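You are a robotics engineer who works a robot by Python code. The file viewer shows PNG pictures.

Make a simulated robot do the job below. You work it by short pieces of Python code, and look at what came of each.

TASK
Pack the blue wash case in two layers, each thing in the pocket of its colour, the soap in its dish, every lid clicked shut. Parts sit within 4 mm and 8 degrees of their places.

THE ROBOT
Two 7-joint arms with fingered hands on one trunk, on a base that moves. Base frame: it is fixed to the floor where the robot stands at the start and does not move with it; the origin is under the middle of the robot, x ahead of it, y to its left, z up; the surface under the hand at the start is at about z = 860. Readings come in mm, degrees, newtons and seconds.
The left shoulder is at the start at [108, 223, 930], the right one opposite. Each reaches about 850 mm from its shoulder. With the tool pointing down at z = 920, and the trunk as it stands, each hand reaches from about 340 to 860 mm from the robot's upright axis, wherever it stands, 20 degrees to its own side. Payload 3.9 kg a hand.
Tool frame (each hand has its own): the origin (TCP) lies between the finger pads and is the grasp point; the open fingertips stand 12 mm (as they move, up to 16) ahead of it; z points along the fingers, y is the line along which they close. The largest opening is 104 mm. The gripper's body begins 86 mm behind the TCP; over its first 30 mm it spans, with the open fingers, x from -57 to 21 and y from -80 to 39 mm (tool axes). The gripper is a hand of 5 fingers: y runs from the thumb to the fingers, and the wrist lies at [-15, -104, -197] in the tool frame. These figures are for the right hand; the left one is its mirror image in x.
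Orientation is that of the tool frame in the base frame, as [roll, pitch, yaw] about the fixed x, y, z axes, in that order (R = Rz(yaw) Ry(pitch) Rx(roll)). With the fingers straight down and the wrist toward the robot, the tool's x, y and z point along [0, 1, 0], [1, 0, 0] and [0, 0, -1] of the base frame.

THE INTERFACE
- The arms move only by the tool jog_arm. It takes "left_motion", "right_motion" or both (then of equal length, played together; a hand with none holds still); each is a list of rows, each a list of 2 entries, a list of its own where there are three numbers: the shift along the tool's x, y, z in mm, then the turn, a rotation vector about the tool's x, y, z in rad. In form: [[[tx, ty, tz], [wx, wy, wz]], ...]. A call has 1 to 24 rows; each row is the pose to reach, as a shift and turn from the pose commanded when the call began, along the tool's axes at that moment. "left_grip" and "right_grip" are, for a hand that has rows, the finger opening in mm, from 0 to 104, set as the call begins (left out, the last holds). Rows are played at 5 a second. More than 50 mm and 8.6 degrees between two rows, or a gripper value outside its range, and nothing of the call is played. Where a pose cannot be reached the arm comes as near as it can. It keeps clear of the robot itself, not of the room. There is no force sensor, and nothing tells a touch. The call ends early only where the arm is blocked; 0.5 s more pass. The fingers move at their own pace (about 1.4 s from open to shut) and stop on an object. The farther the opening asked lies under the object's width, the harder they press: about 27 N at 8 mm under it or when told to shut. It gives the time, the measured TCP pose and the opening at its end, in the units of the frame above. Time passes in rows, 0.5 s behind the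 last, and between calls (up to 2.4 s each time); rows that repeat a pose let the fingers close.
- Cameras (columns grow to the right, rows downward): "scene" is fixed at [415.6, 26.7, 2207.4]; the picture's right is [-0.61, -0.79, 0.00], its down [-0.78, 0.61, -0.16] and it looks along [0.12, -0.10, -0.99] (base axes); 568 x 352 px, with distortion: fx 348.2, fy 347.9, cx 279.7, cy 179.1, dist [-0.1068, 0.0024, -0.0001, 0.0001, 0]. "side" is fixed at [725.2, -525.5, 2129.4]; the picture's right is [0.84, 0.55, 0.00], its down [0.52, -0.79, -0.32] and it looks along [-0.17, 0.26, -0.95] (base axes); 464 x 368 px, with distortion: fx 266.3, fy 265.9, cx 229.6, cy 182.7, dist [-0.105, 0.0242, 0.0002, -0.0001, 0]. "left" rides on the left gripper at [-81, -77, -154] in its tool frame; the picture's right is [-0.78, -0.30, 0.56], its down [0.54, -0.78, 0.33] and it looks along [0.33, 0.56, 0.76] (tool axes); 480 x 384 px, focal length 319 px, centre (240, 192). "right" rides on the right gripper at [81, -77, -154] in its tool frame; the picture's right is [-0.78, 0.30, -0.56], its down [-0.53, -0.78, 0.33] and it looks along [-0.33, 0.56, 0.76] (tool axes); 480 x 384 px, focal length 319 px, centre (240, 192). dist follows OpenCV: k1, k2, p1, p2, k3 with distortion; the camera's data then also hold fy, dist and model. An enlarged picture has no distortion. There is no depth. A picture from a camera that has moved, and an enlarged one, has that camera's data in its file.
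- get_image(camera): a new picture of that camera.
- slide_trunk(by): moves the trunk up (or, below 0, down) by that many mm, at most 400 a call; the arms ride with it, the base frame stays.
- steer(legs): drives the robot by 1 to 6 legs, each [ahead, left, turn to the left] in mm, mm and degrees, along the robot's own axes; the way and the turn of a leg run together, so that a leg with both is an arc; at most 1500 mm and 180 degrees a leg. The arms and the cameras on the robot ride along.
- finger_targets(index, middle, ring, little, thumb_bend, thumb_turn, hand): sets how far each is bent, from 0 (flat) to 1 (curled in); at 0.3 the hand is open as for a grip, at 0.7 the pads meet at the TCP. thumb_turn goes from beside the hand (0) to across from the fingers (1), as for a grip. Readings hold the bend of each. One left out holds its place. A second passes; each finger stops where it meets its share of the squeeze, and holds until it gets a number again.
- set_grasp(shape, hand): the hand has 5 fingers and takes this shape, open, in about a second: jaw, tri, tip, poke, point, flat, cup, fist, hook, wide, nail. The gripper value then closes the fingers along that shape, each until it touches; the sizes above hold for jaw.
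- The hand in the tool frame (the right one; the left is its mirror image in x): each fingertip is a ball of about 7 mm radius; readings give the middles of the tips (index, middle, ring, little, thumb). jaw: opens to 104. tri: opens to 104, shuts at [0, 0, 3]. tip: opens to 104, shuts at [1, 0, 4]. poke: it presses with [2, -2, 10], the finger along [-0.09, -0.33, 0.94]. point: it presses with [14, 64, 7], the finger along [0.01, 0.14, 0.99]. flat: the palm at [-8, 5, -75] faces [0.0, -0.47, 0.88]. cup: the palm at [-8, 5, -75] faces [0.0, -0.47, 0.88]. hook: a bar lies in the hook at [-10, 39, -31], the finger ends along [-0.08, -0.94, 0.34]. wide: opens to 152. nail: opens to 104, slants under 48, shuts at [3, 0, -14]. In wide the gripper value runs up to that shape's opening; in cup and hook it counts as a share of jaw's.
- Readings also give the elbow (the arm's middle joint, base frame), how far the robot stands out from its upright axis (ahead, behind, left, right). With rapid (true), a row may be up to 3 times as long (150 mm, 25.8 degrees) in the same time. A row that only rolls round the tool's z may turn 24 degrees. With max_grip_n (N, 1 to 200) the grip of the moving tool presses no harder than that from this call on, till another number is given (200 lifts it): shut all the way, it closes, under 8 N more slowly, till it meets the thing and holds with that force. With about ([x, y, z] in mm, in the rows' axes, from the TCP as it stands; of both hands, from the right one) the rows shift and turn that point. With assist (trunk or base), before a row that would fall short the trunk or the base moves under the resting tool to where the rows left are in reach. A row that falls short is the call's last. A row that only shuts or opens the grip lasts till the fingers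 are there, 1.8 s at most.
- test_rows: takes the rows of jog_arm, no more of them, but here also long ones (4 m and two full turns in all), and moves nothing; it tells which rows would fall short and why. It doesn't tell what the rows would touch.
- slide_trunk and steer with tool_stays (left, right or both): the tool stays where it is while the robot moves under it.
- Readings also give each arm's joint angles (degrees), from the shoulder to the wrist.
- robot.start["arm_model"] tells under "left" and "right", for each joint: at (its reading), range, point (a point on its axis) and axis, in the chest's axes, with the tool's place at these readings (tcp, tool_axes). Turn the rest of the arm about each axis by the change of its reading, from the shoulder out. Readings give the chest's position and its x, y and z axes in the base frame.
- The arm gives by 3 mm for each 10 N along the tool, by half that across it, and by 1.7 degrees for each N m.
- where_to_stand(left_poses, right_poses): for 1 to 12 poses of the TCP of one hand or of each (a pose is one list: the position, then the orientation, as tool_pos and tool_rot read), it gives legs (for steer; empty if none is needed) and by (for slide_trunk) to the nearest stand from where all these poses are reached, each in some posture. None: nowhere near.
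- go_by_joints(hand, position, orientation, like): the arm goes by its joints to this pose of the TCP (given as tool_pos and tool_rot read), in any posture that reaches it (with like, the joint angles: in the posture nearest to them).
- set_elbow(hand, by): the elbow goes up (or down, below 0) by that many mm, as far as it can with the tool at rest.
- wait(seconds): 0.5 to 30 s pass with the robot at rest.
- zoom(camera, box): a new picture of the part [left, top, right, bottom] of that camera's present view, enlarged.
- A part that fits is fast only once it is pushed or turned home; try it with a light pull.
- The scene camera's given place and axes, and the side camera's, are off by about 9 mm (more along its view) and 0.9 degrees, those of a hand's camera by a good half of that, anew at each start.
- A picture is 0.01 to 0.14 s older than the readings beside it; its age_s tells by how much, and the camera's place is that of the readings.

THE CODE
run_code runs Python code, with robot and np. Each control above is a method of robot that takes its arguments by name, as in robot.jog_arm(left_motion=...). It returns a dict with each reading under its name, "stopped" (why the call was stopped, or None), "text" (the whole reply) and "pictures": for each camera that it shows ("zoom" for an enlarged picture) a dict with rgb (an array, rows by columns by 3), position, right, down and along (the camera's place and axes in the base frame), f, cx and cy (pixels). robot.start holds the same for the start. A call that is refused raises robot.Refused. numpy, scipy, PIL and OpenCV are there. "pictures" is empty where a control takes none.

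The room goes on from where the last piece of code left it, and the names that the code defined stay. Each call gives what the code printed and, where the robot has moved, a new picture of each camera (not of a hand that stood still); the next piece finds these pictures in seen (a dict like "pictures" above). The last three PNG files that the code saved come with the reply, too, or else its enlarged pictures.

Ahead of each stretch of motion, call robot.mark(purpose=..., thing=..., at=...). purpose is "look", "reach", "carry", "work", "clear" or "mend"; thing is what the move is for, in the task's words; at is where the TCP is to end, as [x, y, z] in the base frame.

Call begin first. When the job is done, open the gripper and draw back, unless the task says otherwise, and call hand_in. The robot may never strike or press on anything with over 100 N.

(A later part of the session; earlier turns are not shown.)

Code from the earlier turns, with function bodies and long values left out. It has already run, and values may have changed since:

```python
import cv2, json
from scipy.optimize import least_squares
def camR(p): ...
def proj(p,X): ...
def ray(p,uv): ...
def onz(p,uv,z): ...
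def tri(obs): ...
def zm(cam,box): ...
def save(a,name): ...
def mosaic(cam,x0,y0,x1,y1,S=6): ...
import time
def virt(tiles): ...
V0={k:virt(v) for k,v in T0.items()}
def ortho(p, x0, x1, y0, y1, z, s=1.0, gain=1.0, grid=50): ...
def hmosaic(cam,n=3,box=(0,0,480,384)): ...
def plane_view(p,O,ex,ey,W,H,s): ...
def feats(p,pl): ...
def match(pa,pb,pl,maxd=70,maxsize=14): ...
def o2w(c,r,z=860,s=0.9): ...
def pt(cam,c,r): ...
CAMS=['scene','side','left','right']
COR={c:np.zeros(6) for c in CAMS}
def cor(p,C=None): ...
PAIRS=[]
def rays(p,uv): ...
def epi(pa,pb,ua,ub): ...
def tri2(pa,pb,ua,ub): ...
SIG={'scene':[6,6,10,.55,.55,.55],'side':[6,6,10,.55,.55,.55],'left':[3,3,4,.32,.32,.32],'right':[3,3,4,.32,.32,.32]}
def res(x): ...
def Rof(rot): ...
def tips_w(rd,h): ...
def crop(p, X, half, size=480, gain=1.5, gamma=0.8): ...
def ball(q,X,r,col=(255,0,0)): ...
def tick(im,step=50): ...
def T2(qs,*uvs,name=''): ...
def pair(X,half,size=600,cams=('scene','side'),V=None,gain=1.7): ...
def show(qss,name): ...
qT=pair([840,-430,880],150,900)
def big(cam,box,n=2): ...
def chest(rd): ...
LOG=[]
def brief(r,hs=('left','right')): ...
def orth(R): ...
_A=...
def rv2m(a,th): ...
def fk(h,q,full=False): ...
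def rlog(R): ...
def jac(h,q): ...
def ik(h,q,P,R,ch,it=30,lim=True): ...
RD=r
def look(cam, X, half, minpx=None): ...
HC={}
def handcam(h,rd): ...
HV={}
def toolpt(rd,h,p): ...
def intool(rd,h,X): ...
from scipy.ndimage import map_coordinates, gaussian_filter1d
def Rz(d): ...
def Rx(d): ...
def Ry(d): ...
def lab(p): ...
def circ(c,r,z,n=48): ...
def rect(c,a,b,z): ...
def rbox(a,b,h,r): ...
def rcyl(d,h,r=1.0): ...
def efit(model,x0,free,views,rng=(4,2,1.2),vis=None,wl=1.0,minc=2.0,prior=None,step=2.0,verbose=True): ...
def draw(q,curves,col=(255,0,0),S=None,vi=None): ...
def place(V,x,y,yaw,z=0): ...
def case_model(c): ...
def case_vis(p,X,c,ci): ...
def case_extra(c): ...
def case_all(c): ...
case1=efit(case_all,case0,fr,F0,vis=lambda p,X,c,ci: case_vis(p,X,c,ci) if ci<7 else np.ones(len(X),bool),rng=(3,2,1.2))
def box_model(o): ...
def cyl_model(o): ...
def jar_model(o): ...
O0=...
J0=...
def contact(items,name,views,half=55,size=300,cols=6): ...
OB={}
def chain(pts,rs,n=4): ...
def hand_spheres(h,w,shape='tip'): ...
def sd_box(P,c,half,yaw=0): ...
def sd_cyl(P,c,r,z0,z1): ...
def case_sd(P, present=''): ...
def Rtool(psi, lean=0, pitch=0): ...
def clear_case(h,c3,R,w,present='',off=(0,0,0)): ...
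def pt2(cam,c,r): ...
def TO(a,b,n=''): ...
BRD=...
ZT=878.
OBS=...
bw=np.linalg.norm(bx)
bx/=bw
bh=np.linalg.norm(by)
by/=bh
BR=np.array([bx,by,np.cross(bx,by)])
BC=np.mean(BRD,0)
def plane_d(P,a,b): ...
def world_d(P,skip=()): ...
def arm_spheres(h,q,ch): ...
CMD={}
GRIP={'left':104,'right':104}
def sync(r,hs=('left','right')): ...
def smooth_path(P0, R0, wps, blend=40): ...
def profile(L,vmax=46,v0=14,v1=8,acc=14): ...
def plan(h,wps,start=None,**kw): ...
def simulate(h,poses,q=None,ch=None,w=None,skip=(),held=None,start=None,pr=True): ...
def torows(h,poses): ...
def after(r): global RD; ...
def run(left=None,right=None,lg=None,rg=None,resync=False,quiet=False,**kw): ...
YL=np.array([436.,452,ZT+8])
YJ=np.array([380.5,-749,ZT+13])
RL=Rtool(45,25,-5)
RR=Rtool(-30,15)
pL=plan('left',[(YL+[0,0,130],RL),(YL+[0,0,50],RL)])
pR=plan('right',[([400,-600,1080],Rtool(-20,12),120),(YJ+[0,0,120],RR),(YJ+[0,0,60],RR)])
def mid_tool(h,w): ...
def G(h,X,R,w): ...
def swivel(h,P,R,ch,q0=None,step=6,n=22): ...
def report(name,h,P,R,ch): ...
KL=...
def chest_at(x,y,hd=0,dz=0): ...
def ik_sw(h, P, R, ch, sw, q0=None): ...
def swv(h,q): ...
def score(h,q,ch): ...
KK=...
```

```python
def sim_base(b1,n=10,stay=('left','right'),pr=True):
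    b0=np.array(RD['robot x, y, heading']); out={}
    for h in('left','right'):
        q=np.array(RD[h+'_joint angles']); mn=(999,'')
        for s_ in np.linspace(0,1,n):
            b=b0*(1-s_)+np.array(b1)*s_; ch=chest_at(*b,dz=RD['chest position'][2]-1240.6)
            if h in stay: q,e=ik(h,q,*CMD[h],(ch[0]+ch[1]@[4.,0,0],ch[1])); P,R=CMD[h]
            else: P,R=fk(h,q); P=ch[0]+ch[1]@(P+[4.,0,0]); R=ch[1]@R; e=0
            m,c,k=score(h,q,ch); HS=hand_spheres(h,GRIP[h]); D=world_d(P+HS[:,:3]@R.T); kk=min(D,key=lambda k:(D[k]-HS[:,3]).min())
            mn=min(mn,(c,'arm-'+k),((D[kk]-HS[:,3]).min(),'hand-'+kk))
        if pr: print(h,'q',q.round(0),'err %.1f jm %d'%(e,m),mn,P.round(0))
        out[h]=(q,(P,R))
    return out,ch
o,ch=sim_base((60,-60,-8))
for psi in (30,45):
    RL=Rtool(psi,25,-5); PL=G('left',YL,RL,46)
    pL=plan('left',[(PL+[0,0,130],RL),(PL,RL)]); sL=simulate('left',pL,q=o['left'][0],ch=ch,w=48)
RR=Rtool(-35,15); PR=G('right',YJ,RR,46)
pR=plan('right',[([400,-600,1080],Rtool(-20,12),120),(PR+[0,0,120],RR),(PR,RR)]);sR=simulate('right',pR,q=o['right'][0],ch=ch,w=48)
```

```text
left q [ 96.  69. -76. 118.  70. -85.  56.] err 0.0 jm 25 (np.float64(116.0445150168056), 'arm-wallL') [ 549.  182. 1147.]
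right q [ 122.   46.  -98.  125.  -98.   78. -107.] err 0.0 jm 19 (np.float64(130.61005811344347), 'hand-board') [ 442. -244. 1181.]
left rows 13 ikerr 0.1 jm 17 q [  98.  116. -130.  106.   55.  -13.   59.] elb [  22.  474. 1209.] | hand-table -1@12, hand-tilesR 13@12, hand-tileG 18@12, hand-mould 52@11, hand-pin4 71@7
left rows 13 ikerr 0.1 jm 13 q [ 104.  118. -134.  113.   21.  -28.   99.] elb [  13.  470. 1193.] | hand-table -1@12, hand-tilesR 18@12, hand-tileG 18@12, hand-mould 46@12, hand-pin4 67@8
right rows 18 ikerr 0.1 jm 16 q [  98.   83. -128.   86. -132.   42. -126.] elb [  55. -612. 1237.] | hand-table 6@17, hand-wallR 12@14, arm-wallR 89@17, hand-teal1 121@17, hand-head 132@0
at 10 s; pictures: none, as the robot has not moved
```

```python
def leg_to(b1):
    b0=RD['robot x, y, heading']; d=(Rz(-b0[2])@[b1[0]-b0[0],b1[1]-b0[1],0])[:2]; th=np.radians(b1[2]-b0[2])
    V=np.eye(2) if abs(th)<1e-4 else np.array([[np.sin(th),-(1-np.cos(th))],[1-np.cos(th),np.sin(th)]])/th
    a=np.linalg.solve(V,d); return [round(float(a[0]),1),round(float(a[1]),1),round(float(np.degrees(th)),2)]
def steer(b1,stay=None,legs=None):
    r=robot.steer(legs=legs or [leg_to(b1)],**({'tool_stays':stay} if stay else {})); after(r); sync(r)
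    print('base',r['robot x, y, heading'],'stopped',r['stopped'],'chest',r['chest position'],'out',r['stands out'],'L',r['left_tool_pos'],'R',r['right_tool_pos']); return r
robot.mark(purpose='reach',thing='yellow lid and yellow jar',at=[436,452,890])
r=steer((60,-60,-8),'both')
print(r['left_joint angles'],r['right_joint angles'])
RL=Rtool(35,25,-5); PL=G('left',YL,RL,46)
pL=plan('left',[(PL+[0,-10,150],RL),(PL+[0,0,60],RL)])
pR=plan('right',[([400,-560,1100],Rtool(-20,12),120),(PR+[5,35,85],RR)])
sL=simulate('left',pL,w=48); sR=simulate('right',pR,w=50)
if min(v[0] for s_ in(sL,sR) for v in s_['best'].values())>20:
    r=run(left=pL,right=pR,lg=48,rg=50)
    for h in('left','right'): print(r[h+'_bend'],r[h+'_fingertips'])
```

```text
base [62.5, -59.6, -8.7] stopped None chest [30.9, -56.4, 1242.2] out [516.0, 330.0, 595.0, 512.0] L [545.7, 182.5, 1146.3] R [439.6, -243.9, 1179.8]
[94.2, 69.5, -74.3, 118.6, 69.6, -85.6, 55.5] [122.2, 46.4, -97.6, 124.8, -98.1, 78.2, -107.7]
left rows 12 ikerr 0.1 jm 16 q [  91.  119. -115.  114.   53.  -23.   68.] elb [   2.  471. 1232.] | hand-tilesR 53@11, hand-table 59@11, hand-tileG 66@11, hand-mould 67@11, hand-pin4 70@9
right rows 15 ikerr 0.2 jm 15 q [ 108.   88. -120.   97. -129.   59. -134.] elb [  26. -611. 1242.] | hand-wallR 47@14, hand-table 91@14, arm-wallR 108@14, hand-head 131@0, arm-head 135@0
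t 16.7 left [434.5, 453.7, 952.0] err [ 0.4 -0.3  0.8] [ 0.  -0.1 -0.1] w 46.7 q [  91.  119. -114.  114.   54.  -23.   67.] elb [   4.  470. 1231.] chest z 1240.6
t 16.7 right [386.2, -713.3, 982.9] err [-0.  -0.3  1.2] [ 0.2 -0.1  0.1] w 49.0 q [ 103.   87. -115.   97. -128.   59. -134.] elb [  26. -614. 1239.] chest z 1240.6
[0.51, 0.93, 0.95, 0.96, 0.53, 1.0] [[0.4, 31.3, 4.0], [9.5, -3.8, -46.3], [25.3, -7.1, -54.8], [37.1, -7.9, -61.9], [0.1, -31.4, 2.6]]
[0.5, 0.93, 0.95, 0.96, 0.52, 1.0] [[-0.1, 31.6, 3.7], [-9.4, -4.3, -47.3], [-24.5, -7.5, -54.6], [-35.9, -7.4, -61.4], [0.2, -33.3, 3.3]]
at 17 s; pictures: scene, right, left, side
```

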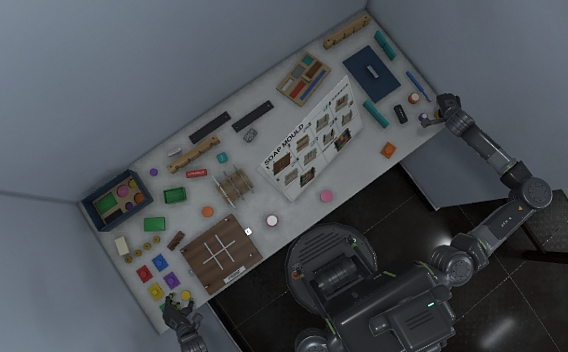

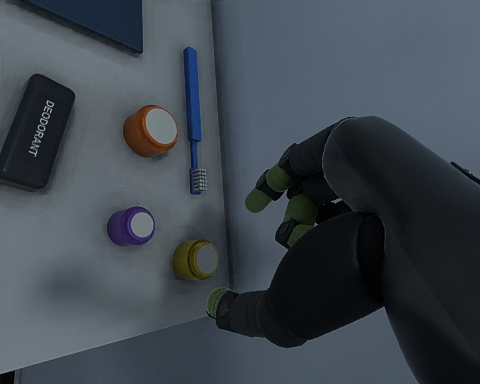

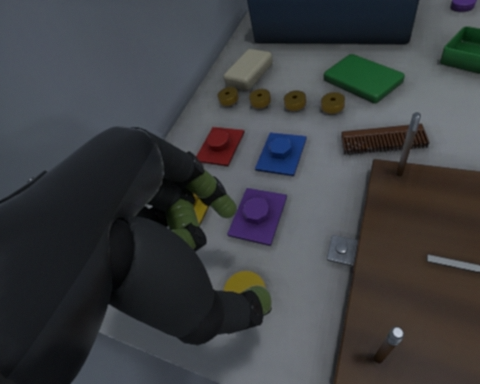

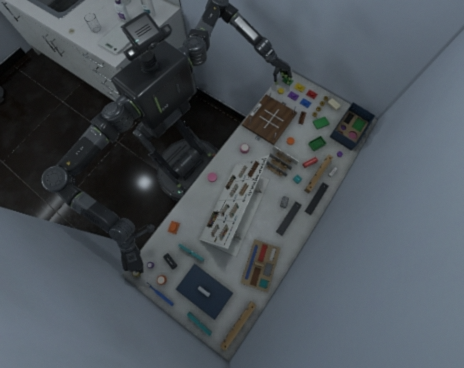

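```python
def hshot(h,n=3,box=(0,0,480,384)):
    v=hmosaic(h,n,box); v['cam']=h; v['rd']=RD; return v
H1={h:hshot(h) for h in('left','right')}
for h in H1:
    p=H1[h]; Rt=Rof(RD[h+'_tool_rot']); print(h,(Rt.T@(p['position']-RD[h+'_tool_pos'])).round(2),np.degrees(rlog(orth(camR(p)@Rt)@orth(HC[h][1]).T)).round(2))
V1={'scene':virt(mosaic('scene',70,5,465,340)),'side':virt(mosaic('side',115,60,385,365))}
for c in V1: V1[c]['cam']=c
V0['left']['rd']=V0['right']['rd']=robot.start
save(np.hstack([tick(np.clip(255*(cv2.resize(H1[h]['rgb'],None,fx=.7,fy=.7,interpolation=cv2.INTER_AREA)/255*1.6)**.8,0,255).astype(np.uint8)) for h in H1]),'h.png')
```

```text
left [ -81.7  -76.6 -153.5] [0.  0.1 0. ]
right [  81.8  -76.4 -153.8] [0.3 0.1 0.1]
at 17 s; pictures: h.png
```

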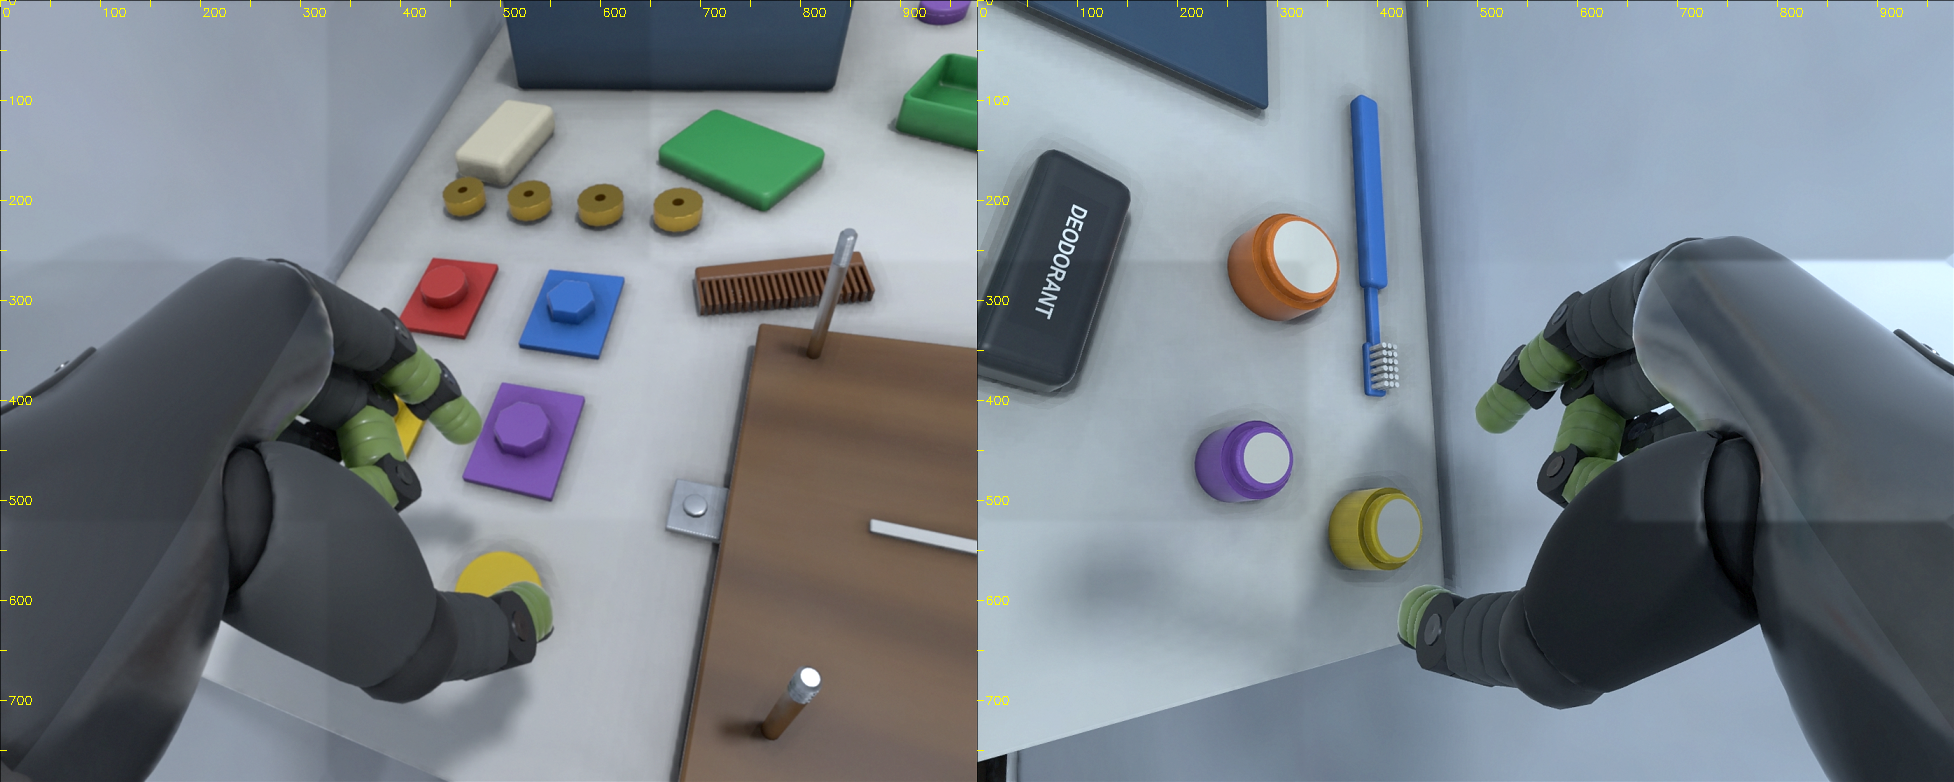

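```python
for h in('left','right'):
    for nm,p,rd in(('start',robot.start['pictures'][h],robot.start),('startzoom',V0[h],robot.start),('tipzoom',HV[h,h],LOG[2]),('now',H1[h],RD),('seen',seen[h],RD)):
        Rt=Rof(rd[h+'_tool_rot']); print(h,nm,p['position'],rd[h+'_tool_pos'],(Rt.T@(p['position']-rd[h+'_tool_pos'])).round(2),np.degrees(rlog(orth(camR(p)@Rt)@orth(HC[h][1]).T)).round(2))
for rd in [robot.start]+LOG:
    for h in('left','right'):
        c=chest(rd); P,R=fk(h,rd[h+'_joint angles']); print(h,(np.array(rd[h+'_tool_pos'])-c[0]-c[1]@P).round(1),np.degrees(rlog(Rof(rd[h+'_tool_rot'])@(orth(c[1])@R).T)).round(2),end=' | ')
    print(rd['robot x, y, heading'],rd['chest position'])
```

```text
left start [ 469.7   99.8 1300.6] [548.9, 182.2, 1147.3] [ -82.3  -79.6 -153.2] [0. 0. 0.]
left startzoom [ 469.7   99.8 1300.6] [548.9, 182.2, 1147.3] [ -82.3  -79.6 -153.2] [0. 0. 0.]
left tipzoom [ 469.7   99.8 1300.6] [548.7, 182.2, 1147.4] [ -82.3  -79.7 -152.9] [-0.  0. -0.]
left now [ 364.5  393.8 1118.2] [434.5, 453.7, 952.0] [ -81.7  -76.6 -153.5] [0.  0.1 0. ]
left seen [ 364.5  393.8 1118.2] [434.5, 453.7, 952.0] [ -81.7  -76.6 -153.5] [0.  0.1 0. ]
right start [ 363.1 -162.  1334.4] [441.2, -244.4, 1180.5] [  82.4  -78.6 -153.6] [0. 0. 0.]
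right startzoom [ 363.1 -162.  1334.4] [441.2, -244.4, 1180.5] [  82.4  -78.6 -153.6] [0. 0. 0.]
right tipzoom [ 364.1 -162.9 1333.6] [441.9, -243.5, 1181.1] [  80.6  -78.3 -152.2] [0.1 0.1 0. ]
right now [ 391.3 -572.5 1110.7] [386.2, -713.3, 982.9] [  81.8  -76.4 -153.8] [0.3 0.1 0.1]
right seen [ 391.3 -572.5 1110.7] [386.2, -713.3, 982.9] [  81.8  -76.4 -153.8] [0.3 0.1 0.1]
left [ 4.8 -1.8 -1.7] [ 0.1  0.2 -0. ] | right [ 3.9 -1.7 -2.2] [ 0.1  0.2 -0. ] | [0.8, 0.7, 0.2] [72.1, 0.8, 943.3]
left [ 4.1  0.2 -0.5] [ 0.1  0.2 -0. ] | right [ 4.8  0.4 -0.6] [-0.   0.3 -0. ] | [0.8, 0.7, 0.2] [-27.4, -0.9, 1240.6]
left [ 4.1 -0.4 -1. ] [ 0.1  0.2 -0.1] | right [ 4.3  0.9 -0.5] [-0.   0.2  0.1] | [0.8, 0.7, 0.2] [-27.5, -0.9, 1240.7]
left [ 4.1 -0.4 -0.9] [ 0.1  0.2 -0.1] | right [ 4.8  0.5 -0.3] [-0.   0.2 -0. ] | [0.8, 0.7, 0.2] [-27.5, -0.9, 1240.7]
left [ 1.9 -1.7 -1.5] [-0.   0.1  0.1] | right [ 2.5 -0.9 -2.6] [0.1 0.2 0.1] | [62.5, -59.6, -8.7] [30.9, -56.4, 1242.2]
left [ 2.4 -0.2 -0.9] [-0.   0.1  0. ] | right [ 3.8 -0.  -1.6] [0.1 0.1 0.1] | [62.5, -59.5, -8.7] [27.6, -57.5, 1240.6]
at 17 s; pictures: none, as the robot has not moved
```

```python
HN={'left':(np.array([-81.5,-77.2,-153.6]),orth(HC['left'][1])),'right':(np.array([81.5,-77.2,-153.6]),None)}
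HN['right']=(HN['right'][0],orth(camR(H1['right'])@Rof(RD['right_tool_rot'])+HC['right'][1]))
def find_edges(cur,p,R_,vis=None,wl=1.0,minc=2.0,step=2.0):
    L=lab(p); H,W=L.shape[:2]; S=[]
    for ci,cv_ in enumerate(cur):
        ty,V=cv_[:2]; dep=(V-p['position'])@p['along']
        if dep.min()<40: continue
        uv=proj(p,V); k=p['f']/dep.mean()
        if uv[:,0].max()<0 or uv[:,1].max()<0 or uv[:,0].min()>W or uv[:,1].min()>H: continue
        idx=cv2.convexHull(uv.astype(np.float32),returnPoints=False).ravel() if ty=='hull' else np.arange(len(V))
        ia=idx if ty!='line' else idx[:-1]; ib=np.roll(idx,-1) if ty!='line' else idx[1:]
        ln=np.linalg.norm(uv[ib]-uv[ia],axis=1)+1e-9; cum=np.r_[0,np.cumsum(ln)]
        s_=np.arange(step*k/2,cum[-1],step*k); j=np.searchsorted(cum,s_,side='right')-1; w=(s_-cum[j])/ln[j]
        if len(V)<=8:
            ok=(w*ln[j]>1.5*k)&((1-w)*ln[j]>1.5*k); j=j[ok];w=w[ok]
        if not len(j): continue
        a_,b_=ia[j],ib[j]; X=V[a_]*(1-w[:,None])+V[b_]*w[:,None]; u=proj(p,X)
        t_=uv[b_]-uv[a_]; t_/=np.linalg.norm(t_,axis=1,keepdims=True); n=np.c_[t_[:,1],-t_[:,0]]
        mg=(R_+1)*k+4; ok=(u[:,0]>mg)&(u[:,0]<W-mg)&(u[:,1]>mg)&(u[:,1]<H-mg)
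        if vis is not None: ok&=vis(p,X,ci)
        if p.get('occ') is not None:
            d=X-p['position']; D=np.linalg.norm(d,axis=1); d/=D[:,None]; c=p['occ'][:,:3]-p['position']; t=d@c.T
            ok&=~(((c*c).sum(1)[None]-t*t<(p['occ'][:,3]+1.5)**2)&(t<D[:,None])&(t>0)).any(1)
        if not ok.any(): continue
        a_,b_,w,u,n,t_=a_[ok],b_[ok],w[ok],u[ok],n[ok],t_[ok]
        ds=np.arange(-R_-1,R_+1.01,0.1); prof=0
        for o in(-0.6,0,0.6):
            Gp=u[:,None,:]+n[:,None,:]*ds[None,:,None]*k+t_[:,None,:]*o*k
            prof=prof+np.stack([map_coordinates(L[...,c],[Gp[...,1],Gp[...,0]],order=1,mode='nearest') for c in range(3)],-1)/3
        g=gaussian_filter1d(prof,max(2.5,6/k),axis=1,order=1)*10; g[...,0]*=wl; g=np.linalg.norm(g,axis=2)
        g2=g*np.exp(-0.5*(ds/(1.3*R_))**2); g2[:,:10]=0; g2[:,-10:]=0
        m=g2.argmax(1); mm=np.array([max(0,i-3)+g[r_,max(0,i-3):i+4].argmax() for r_,i in enumerate(m)])
        gs=g[np.arange(len(m)),mm]; ok=(gs>minc)&(mm>9)&(mm<len(ds)-10)
        if ok.any(): S.append((ci,a_[ok],b_[ok],w[ok],(u+n*ds[mm][:,None]*k)[ok],n[ok],k))
    return S
def edge_res(cur,p,S):
    return np.concatenate([((proj(p,cur[ci][1][a_]*(1-w[:,None])+cur[ci][1][b_]*w[:,None])-e)*n).sum(1)/k for ci,a_,b_,w,e,n,k in S])
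def robot_occ(rd,own=None):
    out=[]
    for h in('left','right'):
        HS=hand_spheres(h,rd[h+'_gripper_width'])
        if h==own: HS=HS[:-12]
        if rd[h+'_shape']=='jaw': HS=np.vstack([HS]+[np.array(chain([t_,[t_[0],42,-42]],[8,10])) for t_ in rd[h+'_fingertips'][:4]])
        out.append(np.c_[toolpt(rd,h,[0,0,0])+HS[:,:3]@Rof(rd[h+'_tool_rot']).T,HS[:,3]])
        if h!=own: out.append(arm_spheres(h,rd[h+'_joint angles'],chest(rd))[0])
    return np.vstack(out)
def prep(v,rd):
    v['rd']=rd; h=v['cam']; v['occ']=robot_occ(rd,h if h in HN else None); v['d']=np.zeros(6)
    if h in HN and 'avg' not in v:
        Rt=Rof(rd[h+'_tool_rot']); v['position']=(v['position']+toolpt(rd,h,HN[h][0]))/2; v['right'],v['down'],v['along']=orth(camR(v)+HN[h][1]@Rt.T); v['avg']=1
    v['right'],v['down'],v['along']=orth(camR(v)); lab(v); return v
def cor(p,C=None,d=None):
    c=(COR if C is None else C)[p['cam']]+(p.get('d',0) if d is None else d); R=camR(p)
    R2=cv2.Rodrigues(c[3:]*np.pi/180)[0].T@R
    q=dict(p); q['position']=p['position']+c[:3]@R; q['right'],q['down'],q['along']=R2; return q
for c in V0: prep(V0[c],robot.start)
for c in V1: prep(V1[c],RD)
for c in H1: prep(H1[c],RD)
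# landmark / part models
def nut_model(o): return cyl_model(o)+[('loop',circ((o['x'],o['y']),o['dh']/2,o['z']+o['h'],24))]
def bar_model(o): return box_model(o)+[('loop',place(circ((s_*o['s'],0),o['dh']/2,o['h'],24),o['x'],o['y'],o['yaw'],o['z'])) for s_ in(1,-1)]
def case_m(c):
    c=dict(c); c['z0']=c['z']; c['zi']=c['z']+c['hi']; c['zr']=c['z']+c['hr']; return case_all(c)
def case_v(c):
    c=dict(c); c['zr']=c['z']+c['hr']; return lambda p,X,ci: case_vis(p,X,c,ci) if ci<7 else np.ones(len(X),bool)
TP=['floss','pumice','balm','paste','comb','brush']
def tray_model(o):
    P=lambda V:place(V,o['x'],o['y'],o['yaw'],o['z'])
    return [('hull',P(np.vstack([rect((0,0),o['a'],o['b'],0),rect((0,0),o['a'],o['b'],o['h'])])))]+[('loop',P(rect((o[k+'a'],o[k+'b']),o[k+'w'],o[k+'l'],o['h']))) for k in TP]+[('hull',P(rbox(o['ha'],o['hb'],o['hh'],2.)+[0,0,o['h']]))]
def clid_model(o):
    P=lambda V:place(V,o['x'],o['y'],o['yaw'],o['z'])
    return [('hull',P(rbox(o['a'],o['b'],o['t'],1.)+[0,0,o['h']-o['t']])),('hull',P(rbox(o['ha'],o['hb'],o['hh'],3.)+[0,0,o['h']]))]
def brush_model(o):
    P=lambda V:place(V,o['x'],o['y'],o['yaw'],o['z'])
    return [('hull',P(rbox(o['a'],o['b'],o['h'],2.)))]
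W_={}
def addo(k,mod,o,free,vis=None,wl=1.): W_[k]=dict(mod=mod,o=dict(o),free=free.split(),o0=dict(o),vis=vis,wl=wl)
ini={'dish':dict(a=79,b=51,h=24),'dishlid':dict(a=79,b=51,h=11,x=719.5,y=392.5),'soap':dict(a=66,b=40,h=21,x=727.5,y=538.5,r=5),'deo':dict(a=75,b=28,h=22,x=478,y=-630,r=4,yaw=-16.3),'paste':dict(a=79,b=21,h=18,x=776,y=148.5,r=.6),'floss':{},'pumice':dict(a=53,b=33,h=17,x=771,y=-103),'balm':dict(a=56,b=14,h=14,x=901,y=169.5),'comb':dict(h=9)}
for k in O0: addo(k,box_model,{**OB[k],**ini[k],'z':878},'x y yaw a b h',wl=0.5 if k in('dish','dishlid','paste','floss','comb') else 1)
for k,o in {'ylid':dict(x=436,y=452.5,d=35),'olid':dict(x=634.6,y=204,d=40.5),'ulid':dict(x=886.5,y=281.5,d=29),'plid':dict(x=406.2,y=-186,d=46.4)}.items(): addo(k,cyl_model,{**o,'h':11,'z':878},'x y d h',wl=.4)
OB['pjar'].update(x=458.5,y=30,d=46.4,hb=23,h=28,dn=39.7,dw=36)
for k in J0: addo(k,jar_model,OB[k],'x y d hb h dn dw',wl=.6)
addo('case',case_m,{**case1,'hi':16.,'hr':80.,'z':878},'x y yaw hi hr A BL AO BO ga gb gw gl ka kb kw kl pa pb pd ua ub ud oa ob od ya yb yd',vis=case_v)
for i,(x_,y_) in enumerate([(667.6,420),(669.3,463),(670.8,506),(672.6,549)]): addo('nut%d'%i,nut_model,dict(x=x_,y=y_,d=27,h=13,dh=7,z=878),'x y d h dh',wl=.6)
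for k,(x_,y_) in {'tR':(592,530),'tB':(589,458),'tY':(512,533),'tP':(509,461),'tG':(433,536)}.items(): addo(k,box_model,dict(x=x_,y=y_,yaw=-2,a=54,b=42,h=4,r=.3,z=878),'x y yaw a b h',wl=.4)
addo('tO',box_model,dict(x=395,y=-490,yaw=105,a=54,b=42,h=4,r=.3,z=878),'x y yaw a b h',wl=.4)
addo('black1',bar_model,dict(x=894.5,y=3,yaw=88,a=178,b=36,h=9,r=.3,s=76,dh=8,z=878),'x y yaw a b h s dh')
addo('black2',bar_model,dict(x=826,y=-157,yaw=88,a=178,b=36,h=9,r=.3,s=76,dh=8,z=878),'x y yaw a b h s dh')
tr=dict(x=826.5,y=-413.8,yaw=14.2,a=125.,b=202.5,h=10.,ha=42.,hb=14.,hh=20.,z=877)
for k,c4 in {'floss':[(472,201),(494,349)],'pumice':[(375,325),(350,511)],'balm':[(269,492),(199,661)],'paste':[(399,524),(313,752)],'comb':[(592,275),(518,509)],'brush':[(669,385),(416,770)]}.items():
    A_,B_=[(onz(qT[0],u_,887)-[tr['x'],tr['y'],0])@Rz(tr['yaw']) for u_ in c4]
    tr.update({k+'a':(A_[0]+B_[0])/2,k+'b':(A_[1]+B_[1])/2,k+'w':abs(A_[0]-B_[0]),k+'l':abs(A_[1]-B_[1])})
addo('tray',tray_model,tr,'x y yaw a b h ha hb hh '+' '.join(k+s_ for k in TP for s_ in 'abwl'))
addo('clid',clid_model,dict(x=677.5,y=-645,yaw=-2.4,a=214,b=136.5,h=9,t=3,ha=58,hb=16,hh=19,z=877),'x y yaw a b h ha hb hh')
addo('brush',brush_model,dict(x=546,y=-764,yaw=-1,a=100,b=12,h=10,z=877),'x y yaw a b h',wl=.5)
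ZT=877.5
def bundle(views,names,rng,fitcam=True,pr=True,hand_rng=None):
    global ZT
    for it,R_ in enumerate(rng):
        blocks=[]
        for k in names:
            w=W_[k]; w['o']['z']=ZT+w.get('dz',0); cur=w['mod'](w['o'])
            for vi,v in enumerate(views):
                if k in v.get('gone',()): continue
                S=find_edges(cur,cor(v),R_ if v['cam'] not in HN or hand_rng is None else hand_rng[it],w['vis'](w['o']) if w['vis'] else None,w['wl'])
                if S and sum(len(s_[1]) for s_ in S)>10: blocks.append((k,vi,S))
        idx={}; n=0
        for c in CAMS: idx['cam',c]=np.arange(n,n+6); n+=6
        for vi,v in enumerate(views):
            if v['cam'] in HN: idx['view',vi]=np.arange(n,n+6); n+=6
        idx['z']=np.array([n]); n+=1
        for k in names: idx['o',k]=np.arange(n,n+len(W_[k]['free'])); n+=len(W_[k]['free'])
        for gn in range(3):
            Hs=np.zeros((n,n)); g=np.zeros(n); stats={}
            cache={}
            for k in names:
                w=W_[k]; w['o']['z']=ZT+w.get('dz',0); cache[k]=[w['mod'](w['o'])]+[w['mod']({**w['o'],f:w['o'][f]+.01}) for f in ['z']+w['free']]
            cams={vi:[cor(v)]+[cor(v,d=v['d']+np.eye(6)[j]*.01) for j in range(6)] for vi,v in enumerate(views)}
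            for k,vi,S in blocks:
                v=views[vi]; r0=edge_res(cache[k][0],cams[vi][0],S)
                Jc=np.stack([(edge_res(cache[k][0],p,S)-r0)/.01 for p in cams[vi][1:]],1); Jo=np.stack([(edge_res(c_,cams[vi][0],S)-r0)/.01 for c_ in cache[k][1:]],1)
                I=np.r_[idx['cam',v['cam']],idx['z'],idx['o',k]]; J=np.c_[Jc,Jo]
                if v['cam'] in HN: I=np.r_[I,idx['view',vi]]; J=np.c_[J,Jc]
                sc=max(.25,(R_ if v['cam'] not in HN or hand_rng is None else hand_rng[it])/4); wt=1/(1+(r0/sc)**2)/1.0**2
                Hs[np.ix_(I,I)]+=J.T@(J*wt[:,None]); g[I]+=J.T@(wt*r0); stats.setdefault(vi,[]).append(r0); stats.setdefault(k,[]).append(r0)
            def pri(I,val,sig): Hs[I,I]+=1/np.array(sig,float)**2; g[I]+=val/np.array(sig,float)**2
            for c in CAMS: pri(idx['cam',c],COR[c] if fitcam else 0,SIG[c] if fitcam else [1e-3]*6)
            for vi,v in enumerate(views):
                if v['cam'] in HN: pri(idx['view',vi],v['d'],np.array([.7,.7,.7,.1,.1,.1])*(2 if v['rd'] is robot.start else 1))
            pri(idx['z'],np.array([ZT-865]) if fitcam else 0,[20 if fitcam else 1e-3])
            for k in names:
                w=W_[k]; pri(idx['o',k],np.array([0 if f in('x','y','yaw') else w['o'][f]-w['o0'][f] for f in w['free']]),[20 if f in('x','y','yaw') else 2 for f in w['free']])
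            dx=-np.linalg.solve(Hs,g)
            for c in CAMS: COR[c]=COR[c]+dx[idx['cam',c]]
            for vi,v in enumerate(views):
                if v['cam'] in HN: v['d']=v['d']+dx[idx['view',vi]]
            ZT+=dx[idx['z']][0]
            for k in names:
                for f,d in zip(W_[k]['free'],dx[idx['o',k]]): W_[k]['o'][f]+=float(d)
                W_[k]['o']['z']=ZT+W_[k].get('dz',0)
        if pr: print('R',R_,'ZT %.1f'%ZT,' '.join('%s:%d/%.2f'%(views[vi]['cam'],len(np.concatenate(stats[vi])),np.median(abs(np.concatenate(stats[vi])))) for vi in range(len(views)) if vi in stats))
    sd=np.sqrt(np.diag(np.linalg.inv(Hs)))
    if pr:
        for c in CAMS: print(c,np.round(COR[c],2).tolist(),'sd',np.round(sd[idx['cam',c]],2).tolist())
        print('z sd',sd[idx['z']],[np.round(v['d'],2).tolist() for v in views if v['cam'] in HN])
    return stats
def overlay(v,names,scale=1.,gain=1.5):
    q=cor(v); q['rgb']=np.clip(255*(v['rgb']/255*gain)**.8,0,255).astype(np.uint8)
    for k in names:
        cur=[c_ for c_ in W_[k]['mod'](W_[k]['o']) if ((c_[1]-q['position'])@q['along']).min()>40]; q['rgb']=draw(q,cur)
    return cv2.resize(q['rgb'],None,fx=scale,fy=scale,interpolation=cv2.INTER_AREA)
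VIEWS=[V0['scene'],V0['side'],V1['scene'],V1['side'],V0['left'],V0['right'],H1['left'],H1['right']]
t=time.time()
st=bundle(VIEWS[:4],list(W_),(3,2),fitcam=False); print(time.time()-t)
save(np.hstack([overlay(H1[h],list(W_),.7) for h in H1]),'h.png')
```

```text
R 3 ZT 877.5 scene:4803/0.13 side:4442/0.16 scene:4738/0.12 side:4597/0.16
R 2 ZT 877.5 scene:4811/0.11 side:4533/0.15 scene:4730/0.11 side:4692/0.15
scene [4.66, 5.48, 14.98, -0.69, -0.27, 0.06] sd [0.0, 0.0, 0.0, 0.0, 0.0, 0.0]
side [3.25, -13.67, 10.34, 0.01, 0.12, -0.06] sd [0.0, 0.0, 0.0, 0.0, 0.0, 0.0]
left [2.08, -2.56, -6.22, -0.0, -0.34, 0.12] sd [0.0, 0.0, 0.0, 0.0, 0.0, 0.0]
right [-0.3, -2.85, 4.18, -0.57, -0.16, -0.12] sd [0.0, 0.0, 0.0, 0.0, 0.0, 0.0]
z sd [0.] []
2.1657683849334717
at 17 s; pictures: h.png
```

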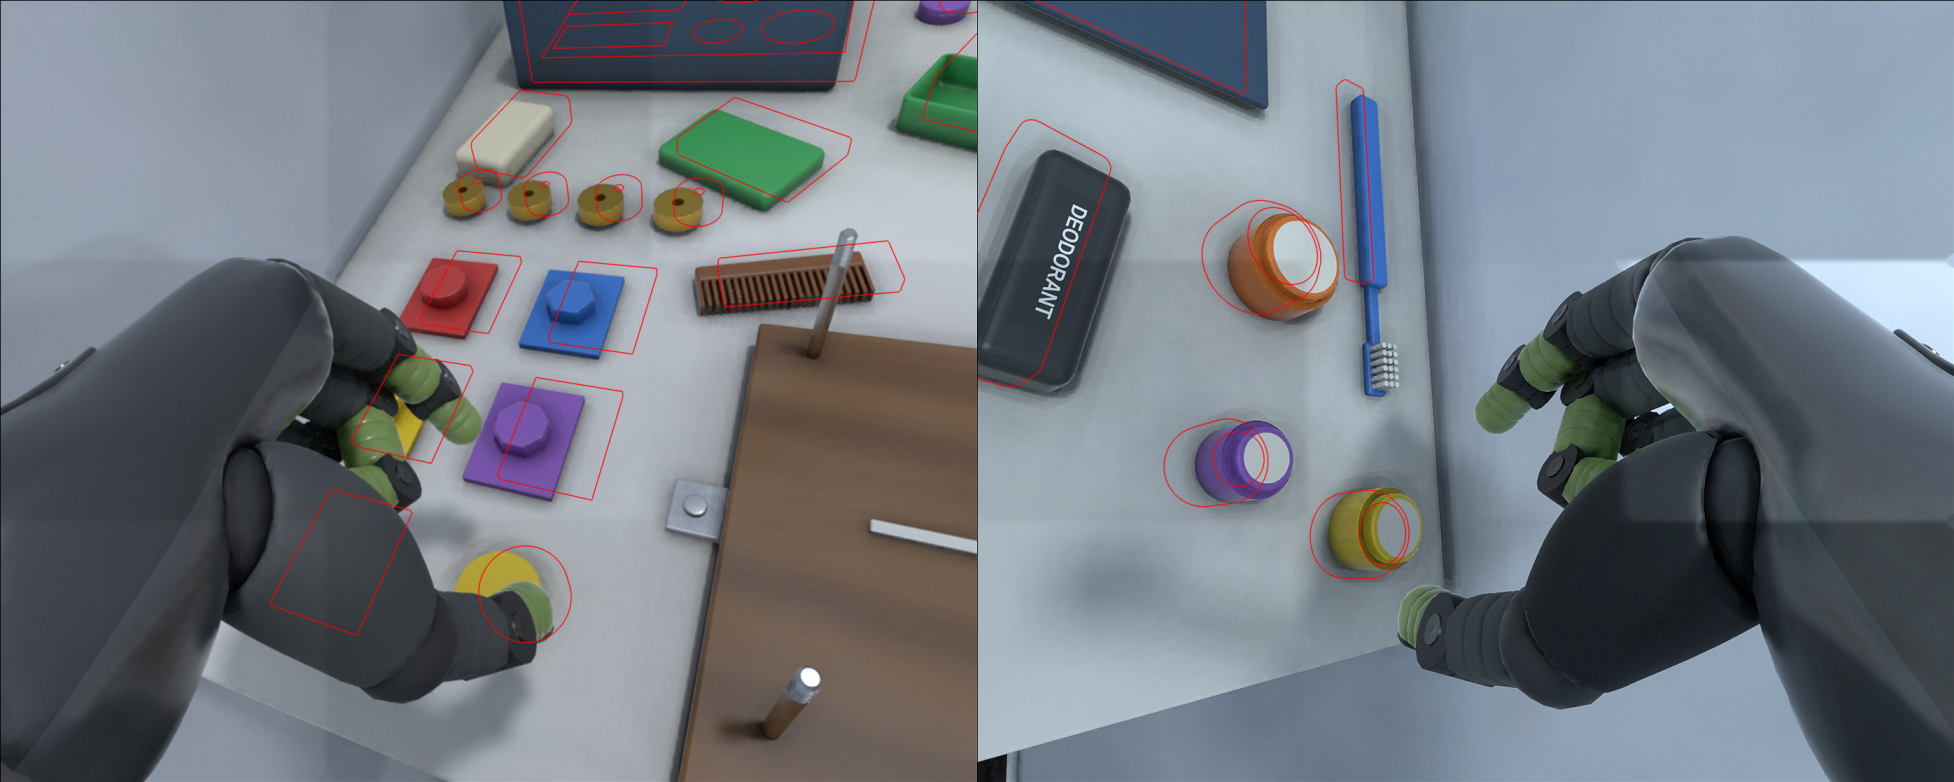

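```python
def top(k): o=W_[k]['o']; return np.array([o['x'],o['y'],o['z']+o['h']])
o=W_['tP']['o']; tc=place(rect((0,0),o['a'],o['b'],o['h']),o['x'],o['y'],o['yaw'],o['z'])
o=W_['clid']['o']; lc=place(rect((0,0),o['a'],o['b'],o['h']),o['x'],o['y'],o['yaw'],o['z'])
man={'left':[(top('nut0'),(678,202)),(top('nut1'),(600,198)),(top('nut2'),(529,194)),(top('nut3'),(463,190)),(tc[0],(502,383)),(tc[1],(584,397)),(tc[2],(552,496)),(tc[3],(464,480))],
'right':[(top('ojar'),(328,260)),(top('ujar'),(290,458)),(top('yjar'),(422,527)),(lc[2],(289,105))]}
OLD=[cor(V0['scene']),cor(V0['side'])]
MP=[]
for h,l in man.items():
    X=np.array([a for a,_ in l]); uv=np.array([b for _,b in l])/.7
    MP.append((H1[h],proj(OLD[0],X),proj(OLD[1],X),uv))
def res2(x):
    C={c:x[6*i:6*i+6] for i,c in enumerate(CAMS)}; r=[]
    for pa,pb,ua,ub in PAIRS:
        e=epi(cor(pa,C),cor(pb,C),ua,ub)/(0.5 if pb['cam']=='side' else 3); r.append(np.sign(e)*np.sqrt(2*np.log1p(e*e/2)))
    for v,ua,ub,uv in MP:
        X=tri2(cor(V0['scene'],C),cor(V0['side'],C),ua,ub); r.append(((proj(cor(v,C),X)-uv)/3).ravel())
    for c in CAMS: r.append(C[c]/SIG[c])
    return np.concatenate(r)
s=least_squares(res2,np.concatenate([COR[c] for c in CAMS]))
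for i,c in enumerate(CAMS): COR[c]=s.x[6*i:6*i+6]; print(c,COR[c].round(2))
NEW=[cor(V0['scene']),cor(V0['side'])]
def remap_pt(X): X=np.atleast_2d(X); return tri2(NEW[0],NEW[1],proj(OLD[0],X),proj(OLD[1],X))
zs=[]
for k,w in W_.items():
    o=w['o']; X=remap_pt([o['x'],o['y'],o['z']])[0]; o['x'],o['y']=X[:2]; zs.append(X[2])
print(np.round(zs)); ZT=float(np.mean(zs))
st=bundle(VIEWS,list(W_),(4,3,2,1.5,1.2),hand_rng=(6,4,2.5,1.5,1.2))
save(np.hstack([overlay(H1[h],list(W_),.7) for h in H1]),'h.png')
for k,w in W_.items(): print(k,{f:round(w['o'][f],1) for f in w['free']},np.median(abs(np.concatenate(st[k]))).round(2))
```

```text
scene [-0.3  2.5 -3.5 -0.8 -0.1  0.1]
side [ 5.8 -9.2 -9.2 -0.1 -0.1  0.1]
left [ 7.3  3.7 -2.4  0.1 -0.6 -0.2]
right [-2.6  1.9  4.8 -0.7 -0.1 -0.1]
[860. 859. 858. 863. 860. 861. 861. 860. 859. 859. 860. 859. 862. 863. 863. 864. 861. 859. 859. 859. 858. 858. 858. 859. 858. 859. 858. 863. 860. 861. 861. 862. 863.]
R 4 ZT 867.4 scene:4955/0.17 side:4793/0.21 scene:4882/0.17 side:5036/0.21 left:1090/0.43 right:640/0.70 left:1039/0.50 right:558/0.29
R 3 ZT 867.9 scene:5109/0.15 side:4837/0.17 scene:4981/0.15 side:5105/0.16 left:1108/0.24 right:640/0.36 left:1075/0.30 right:541/0.19
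R 2 ZT 868.2 scene:5137/0.12 side:4785/0.13 scene:5012/0.13 side:5070/0.13 left:1106/0.17 right:558/0.20 left:1079/0.28 right:575/0.18
R 1.5 ZT 868.3 scene:5135/0.11 side:4692/0.11 scene:5002/0.11 side:4985/0.11 left:1074/0.11 right:517/0.15 left:1046/0.26 right:571/0.18
R 1.2 ZT 868.8 scene:5123/0.10 side:4716/0.10 scene:4998/0.10 side:5020/0.11 left:1067/0.09 right:503/0.11 left:1026/0.22 right:573/0.13
scene [5.77, 8.61, 6.82, -0.65, -0.06, 0.09] sd [1.51, 1.65, 2.47, 0.04, 0.03, 0.12]
side [1.43, -11.27, 1.27, -0.05, -0.11, 0.06] sd [1.93, 1.59, 2.52, 0.03, 0.05, 0.11]
left [6.56, 2.23, -9.38, -0.08, 0.12, -0.0] sd [1.59, 1.57, 2.18, 0.1, 0.11, 0.12]
right [-0.66, 3.92, -0.68, -0.62, -0.15, -0.03] sd [1.79, 1.64, 1.81, 0.16, 0.13, 0.12]
z sd [2.2] [[-0.97, 0.04, 2.37, -0.06, -0.11, 0.04], [-0.13, 0.6, 3.76, -0.09, 0.06, -0.16], [0.6, 0.11, -0.88, 0.01, 0.04, -0.01], [-0.0, 0.06, -0.96, -0.04, -0.03, 0.04]]
dish {'x': np.float64(757.6), 'y': np.float64(265.8), 'yaw': 63.3, 'a': 79.5, 'b': 51.4, 'h': 23.2} 0.39
dishlid {'x': np.float64(718.1), 'y': np.float64(395.3), 'yaw': 56.5, 'a': 80.4, 'b': 52.6, 'h': 11.2} 0.19
soap {'x': np.float64(726.6), 'y': np.float64(544.3), 'yaw': -15.0, 'a': 67.1, 'b': 39.9, 'h': 19.9} 0.3
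deo {'x': np.float64(470.0), 'y': np.float64(-638.1), 'yaw': -16.3, 'a': 76.0, 'b': 22.8, 'h': 20.7} 0.11
paste {'x': np.float64(776.0), 'y': np.float64(149.6), 'yaw': 60.8, 'a': 78.5, 'b': 23.2, 'h': 18.0} 0.11
floss {'x': np.float64(764.4), 'y': np.float64(33.4), 'yaw': -13.3, 'a': 34.7, 'b': 34.8, 'h': 14.0} 0.12
pumice {'x': np.float64(768.2), 'y': np.float64(-106.6), 'yaw': 103.6, 'a': 54.5, 'b': 31.4, 'h': 16.6} 0.18
balm {'x': np.float64(899.9), 'y': np.float64(169.7), 'yaw': 79.3, 'a': 56.3, 'b': 15.0, 'h': 14.9} 0.14
comb {'x': np.float64(616.2), 'y': np.float64(365.6), 'yaw': 104.0, 'a': 78.4, 'b': 27.1, 'h': 8.5} 0.1
ylid {'x': np.float64(430.6), 'y': np.float64(455.9), 'd': 35.1, 'h': 9.6} 0.18
olid {'x': np.float64(631.2), 'y': np.float64(203.6), 'd': 40.8, 'h': 9.1} 0.17
ulid {'x': np.float64(886.6), 'y': np.float64(281.8), 'd': 29.1, 'h': 9.9} 0.11
plid {'x': np.float64(399.7), 'y': np.float64(-191.4), 'd': 46.9, 'h': 10.1} 0.09
ojar {'x': np.float64(487.6), 'y': np.float64(-723.3), 'd': 41.1, 'hb': 22.8, 'h': 27.7, 'dn': 31.7, 'dw': 30.8} 0.09
ujar {'x': np.float64(405.5), 'y': np.float64(-700.0), 'd': 29.3, 'hb': 22.8, 'h': 27.7, 'dn': 22.2, 'dw': 18.9} 0.08
yjar {'x': np.float64(373.1), 'y': np.float64(-761.5), 'd': 35.2, 'hb': 22.8, 'h': 27.4, 'dn': 27.2, 'dw': 24.6} 0.09
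pjar {'x': np.float64(453.3), 'y': np.float64(28.6), 'd': 47.4, 'hb': 21.9, 'h': 26.8, 'dn': 39.7, 'dw': 36.5} 0.1
case {'x': np.float64(870.0), 'y': np.float64(449.8), 'yaw': -3.4, 'hi': 14.6, 'hr': 78.4, 'A': 129.6, 'BL': 198.4, 'AO': 139.5, 'BO': 218.3, 'ga': 27.2, 'gb': 56.0, 'gw': 56.1, 'gl': 86.4, 'ka': -35.6, 'kb': 54.7, 'kw': 32.4, 'kl': 79.7, 'pa': 30.3, 'pb': -27.0, 'pd': 50.3, 'ua': -33.7, 'ub': -18.1, 'ud': 32.5, 'oa': -30.6, 'ob': -68.2, 'od': 44.1, 'ya': 33.3, 'yb': -77.0, 'yd': 38.6} 0.1
nut0 {'x': np.float64(665.2), 'y': np.float64(422.7), 'd': 25.9, 'h': 13.3, 'dh': 5.9} 0.2
nut1 {'x': np.float64(667.0), 'y': np.float64(467.0), 'd': 25.9, 'h': 13.1, 'dh': 5.8} 0.2
nut2 {'x': np.float64(668.7), 'y': np.float64(511.5), 'd': 25.9, 'h': 12.9, 'dh': 5.9} 0.2
nut3 {'x': np.float64(670.5), 'y': np.float64(555.8), 'd': 25.7, 'h': 12.8, 'dh': 5.8} 0.21
tR {'x': np.float64(589.8), 'y': np.float64(538.5), 'yaw': -2.2, 'a': 55.2, 'b': 42.5, 'h': 3.5} 0.1
tB {'x': np.float64(586.8), 'y': np.float64(464.7), 'yaw': -2.1, 'a': 55.3, 'b': 42.3, 'h': 3.8} 0.1
tY {'x': np.float64(508.9), 'y': np.float64(541.4), 'yaw': -2.1, 'a': 55.3, 'b': 42.3, 'h': 4.2} 0.1
tP {'x': np.float64(506.1), 'y': np.float64(467.7), 'yaw': -2.1, 'a': 55.3, 'b': 42.5, 'h': 3.6} 0.1
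tG {'x': np.float64(428.0), 'y': np.float64(542.7), 'yaw': -2.1, 'a': 55.5, 'b': 38.9, 'h': 2.6} 0.11
tO {'x': np.float64(388.9), 'y': np.float64(-500.8), 'yaw': 106.1, 'a': 55.2, 'b': 42.2, 'h': 4.0} 0.09
black1 {'x': np.float64(894.5), 'y': np.float64(-0.4), 'yaw': 87.8, 'a': 181.3, 'b': 35.3, 'h': 9.0, 's': 75.8, 'dh': 5.8} 0.1
black2 {'x': np.float64(826.3), 'y': np.float64(-162.4), 'yaw': 87.8, 'a': 181.4, 'b': 35.7, 'h': 8.5, 's': 75.4, 'dh': 5.6} 0.09
tray {'x': np.float64(826.2), 'y': np.float64(-423.6), 'yaw': 14.2, 'a': 125.8, 'b': 203.0, 'h': 9.4, 'ha': 38.0, 'hb': 15.1, 'hh': 14.3, 'flossa': np.float64(36.1), 'flossb': np.float64(-71.5), 'flossw': np.float64(38.6), 'flossl': np.float64(38.6), 'pumicea': np.float64(37.2), 'pumiceb': np.float64(-6.3), 'pumicew': np.float64(34.5), 'pumicel': np.float64(58.3), 'balma': np.float64(37.4), 'balmb': np.float64(64.7), 'balmw': np.float64(18.2), 'balml': np.float64(62.3), 'pastea': np.float64(-8.1), 'pasteb': np.float64(57.0), 'pastew': np.float64(26.6), 'pastel': np.float64(81.6), 'comba': np.float64(-8.1), 'combb': np.float64(-53.6), 'combw': np.float64(30.6), 'combl': np.float64(82.0), 'brusha': np.float64(-44.5), 'brushb': np.float64(1.6), 'brushw': np.float64(15.4), 'brushl': np.float64(160.5)} 0.1
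clid {'x': np.float64(674.1), 'y': np.float64(-657.2), 'yaw': -2.5, 'a': 219.0, 'b': 141.0, 'h': 9.0, 'ha': 58.6, 'hb': 13.8, 'hh': 20.2} 0.25
brush {'x': np.float64(541.3), 'y': np.float64(-780.4), 'yaw': -2.2, 'a': 102.2, 'b': 11.9, 'h': 10.3} 0.1
at 17 s; pictures: h.png
```

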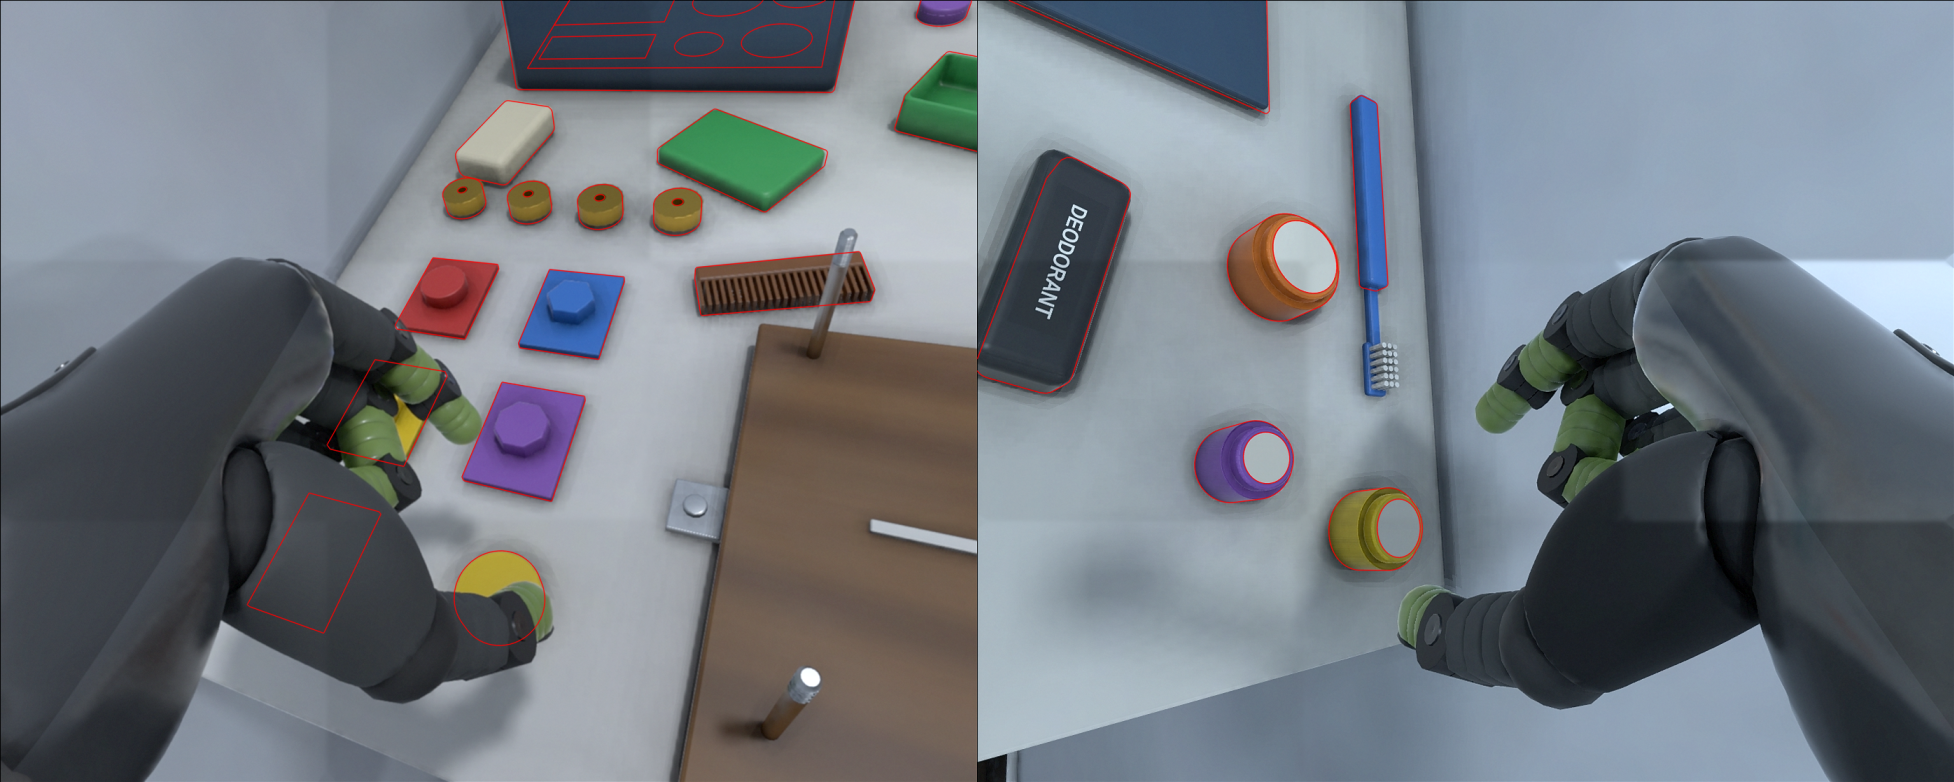

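```python
W_['deo']['o'].update(b=28,x=470.8,y=-635.6)
for it in range(4):
    for w in W_.values(): w['o0']=dict(w['o'])
    st=bundle(VIEWS,list(W_),(1.5,1.2),pr=(it==3))
def tipview(rd,views,half=60,size=450):
    rows=[]
    for h in('left','right'):
        T=tips_w(rd,h); row=[]
        for v in views[h]:
            q=crop(cor(v),(T[0]+T[4])/2+[0,0,15],half,size,1.8)
            for t_ in T[[0,4]]: ball(q,t_,7)
            row.append(tick(q['rgb']))
        rows.append(np.hstack(row))
    return np.vstack(rows)
vv={h:[look('scene',toolpt(RD,h,[0,0,-15]),70),look('side',toolpt(RD,h,[0,0,-15]),70),H1[h]] for h in H1}
save(tipview(RD,vv,60,600),'tips.png')
```

```text
R 1.5 ZT 861.8 scene:5234/0.10 side:4756/0.10 scene:5130/0.10 side:5071/0.10 left:1069/0.10 right:503/0.12 left:1013/0.21 right:580/0.10
R 1.2 ZT 861.7 scene:5209/0.10 side:4817/0.10 scene:5105/0.10 side:5115/0.10 left:1059/0.10 right:491/0.11 left:1004/0.20 right:582/0.09
scene [1.47, 5.66, -4.36, -0.64, -0.07, 0.09] sd [1.51, 1.61, 2.47, 0.04, 0.03, 0.11]
side [5.47, -7.1, -11.44, -0.07, -0.1, 0.06] sd [1.93, 1.58, 2.52, 0.02, 0.04, 0.11]
left [1.93, 0.75, -3.01, -0.09, 0.08, 0.02] sd [1.59, 1.57, 2.18, 0.1, 0.11, 0.12]
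right [-0.29, 0.97, 4.91, -0.69, -0.1, -0.12] sd [1.78, 1.64, 1.81, 0.15, 0.12, 0.12]
z sd [2.2] [[-0.13, 0.41, 0.69, -0.04, -0.06, 0.02], [0.04, 0.34, 0.82, -0.11, -0.02, -0.12], [0.14, -0.06, -0.27, 0.0, 0.02, -0.0], [-0.03, -0.03, -0.05, -0.04, -0.0, 0.02]]
at 17 s; pictures: tips.png
```

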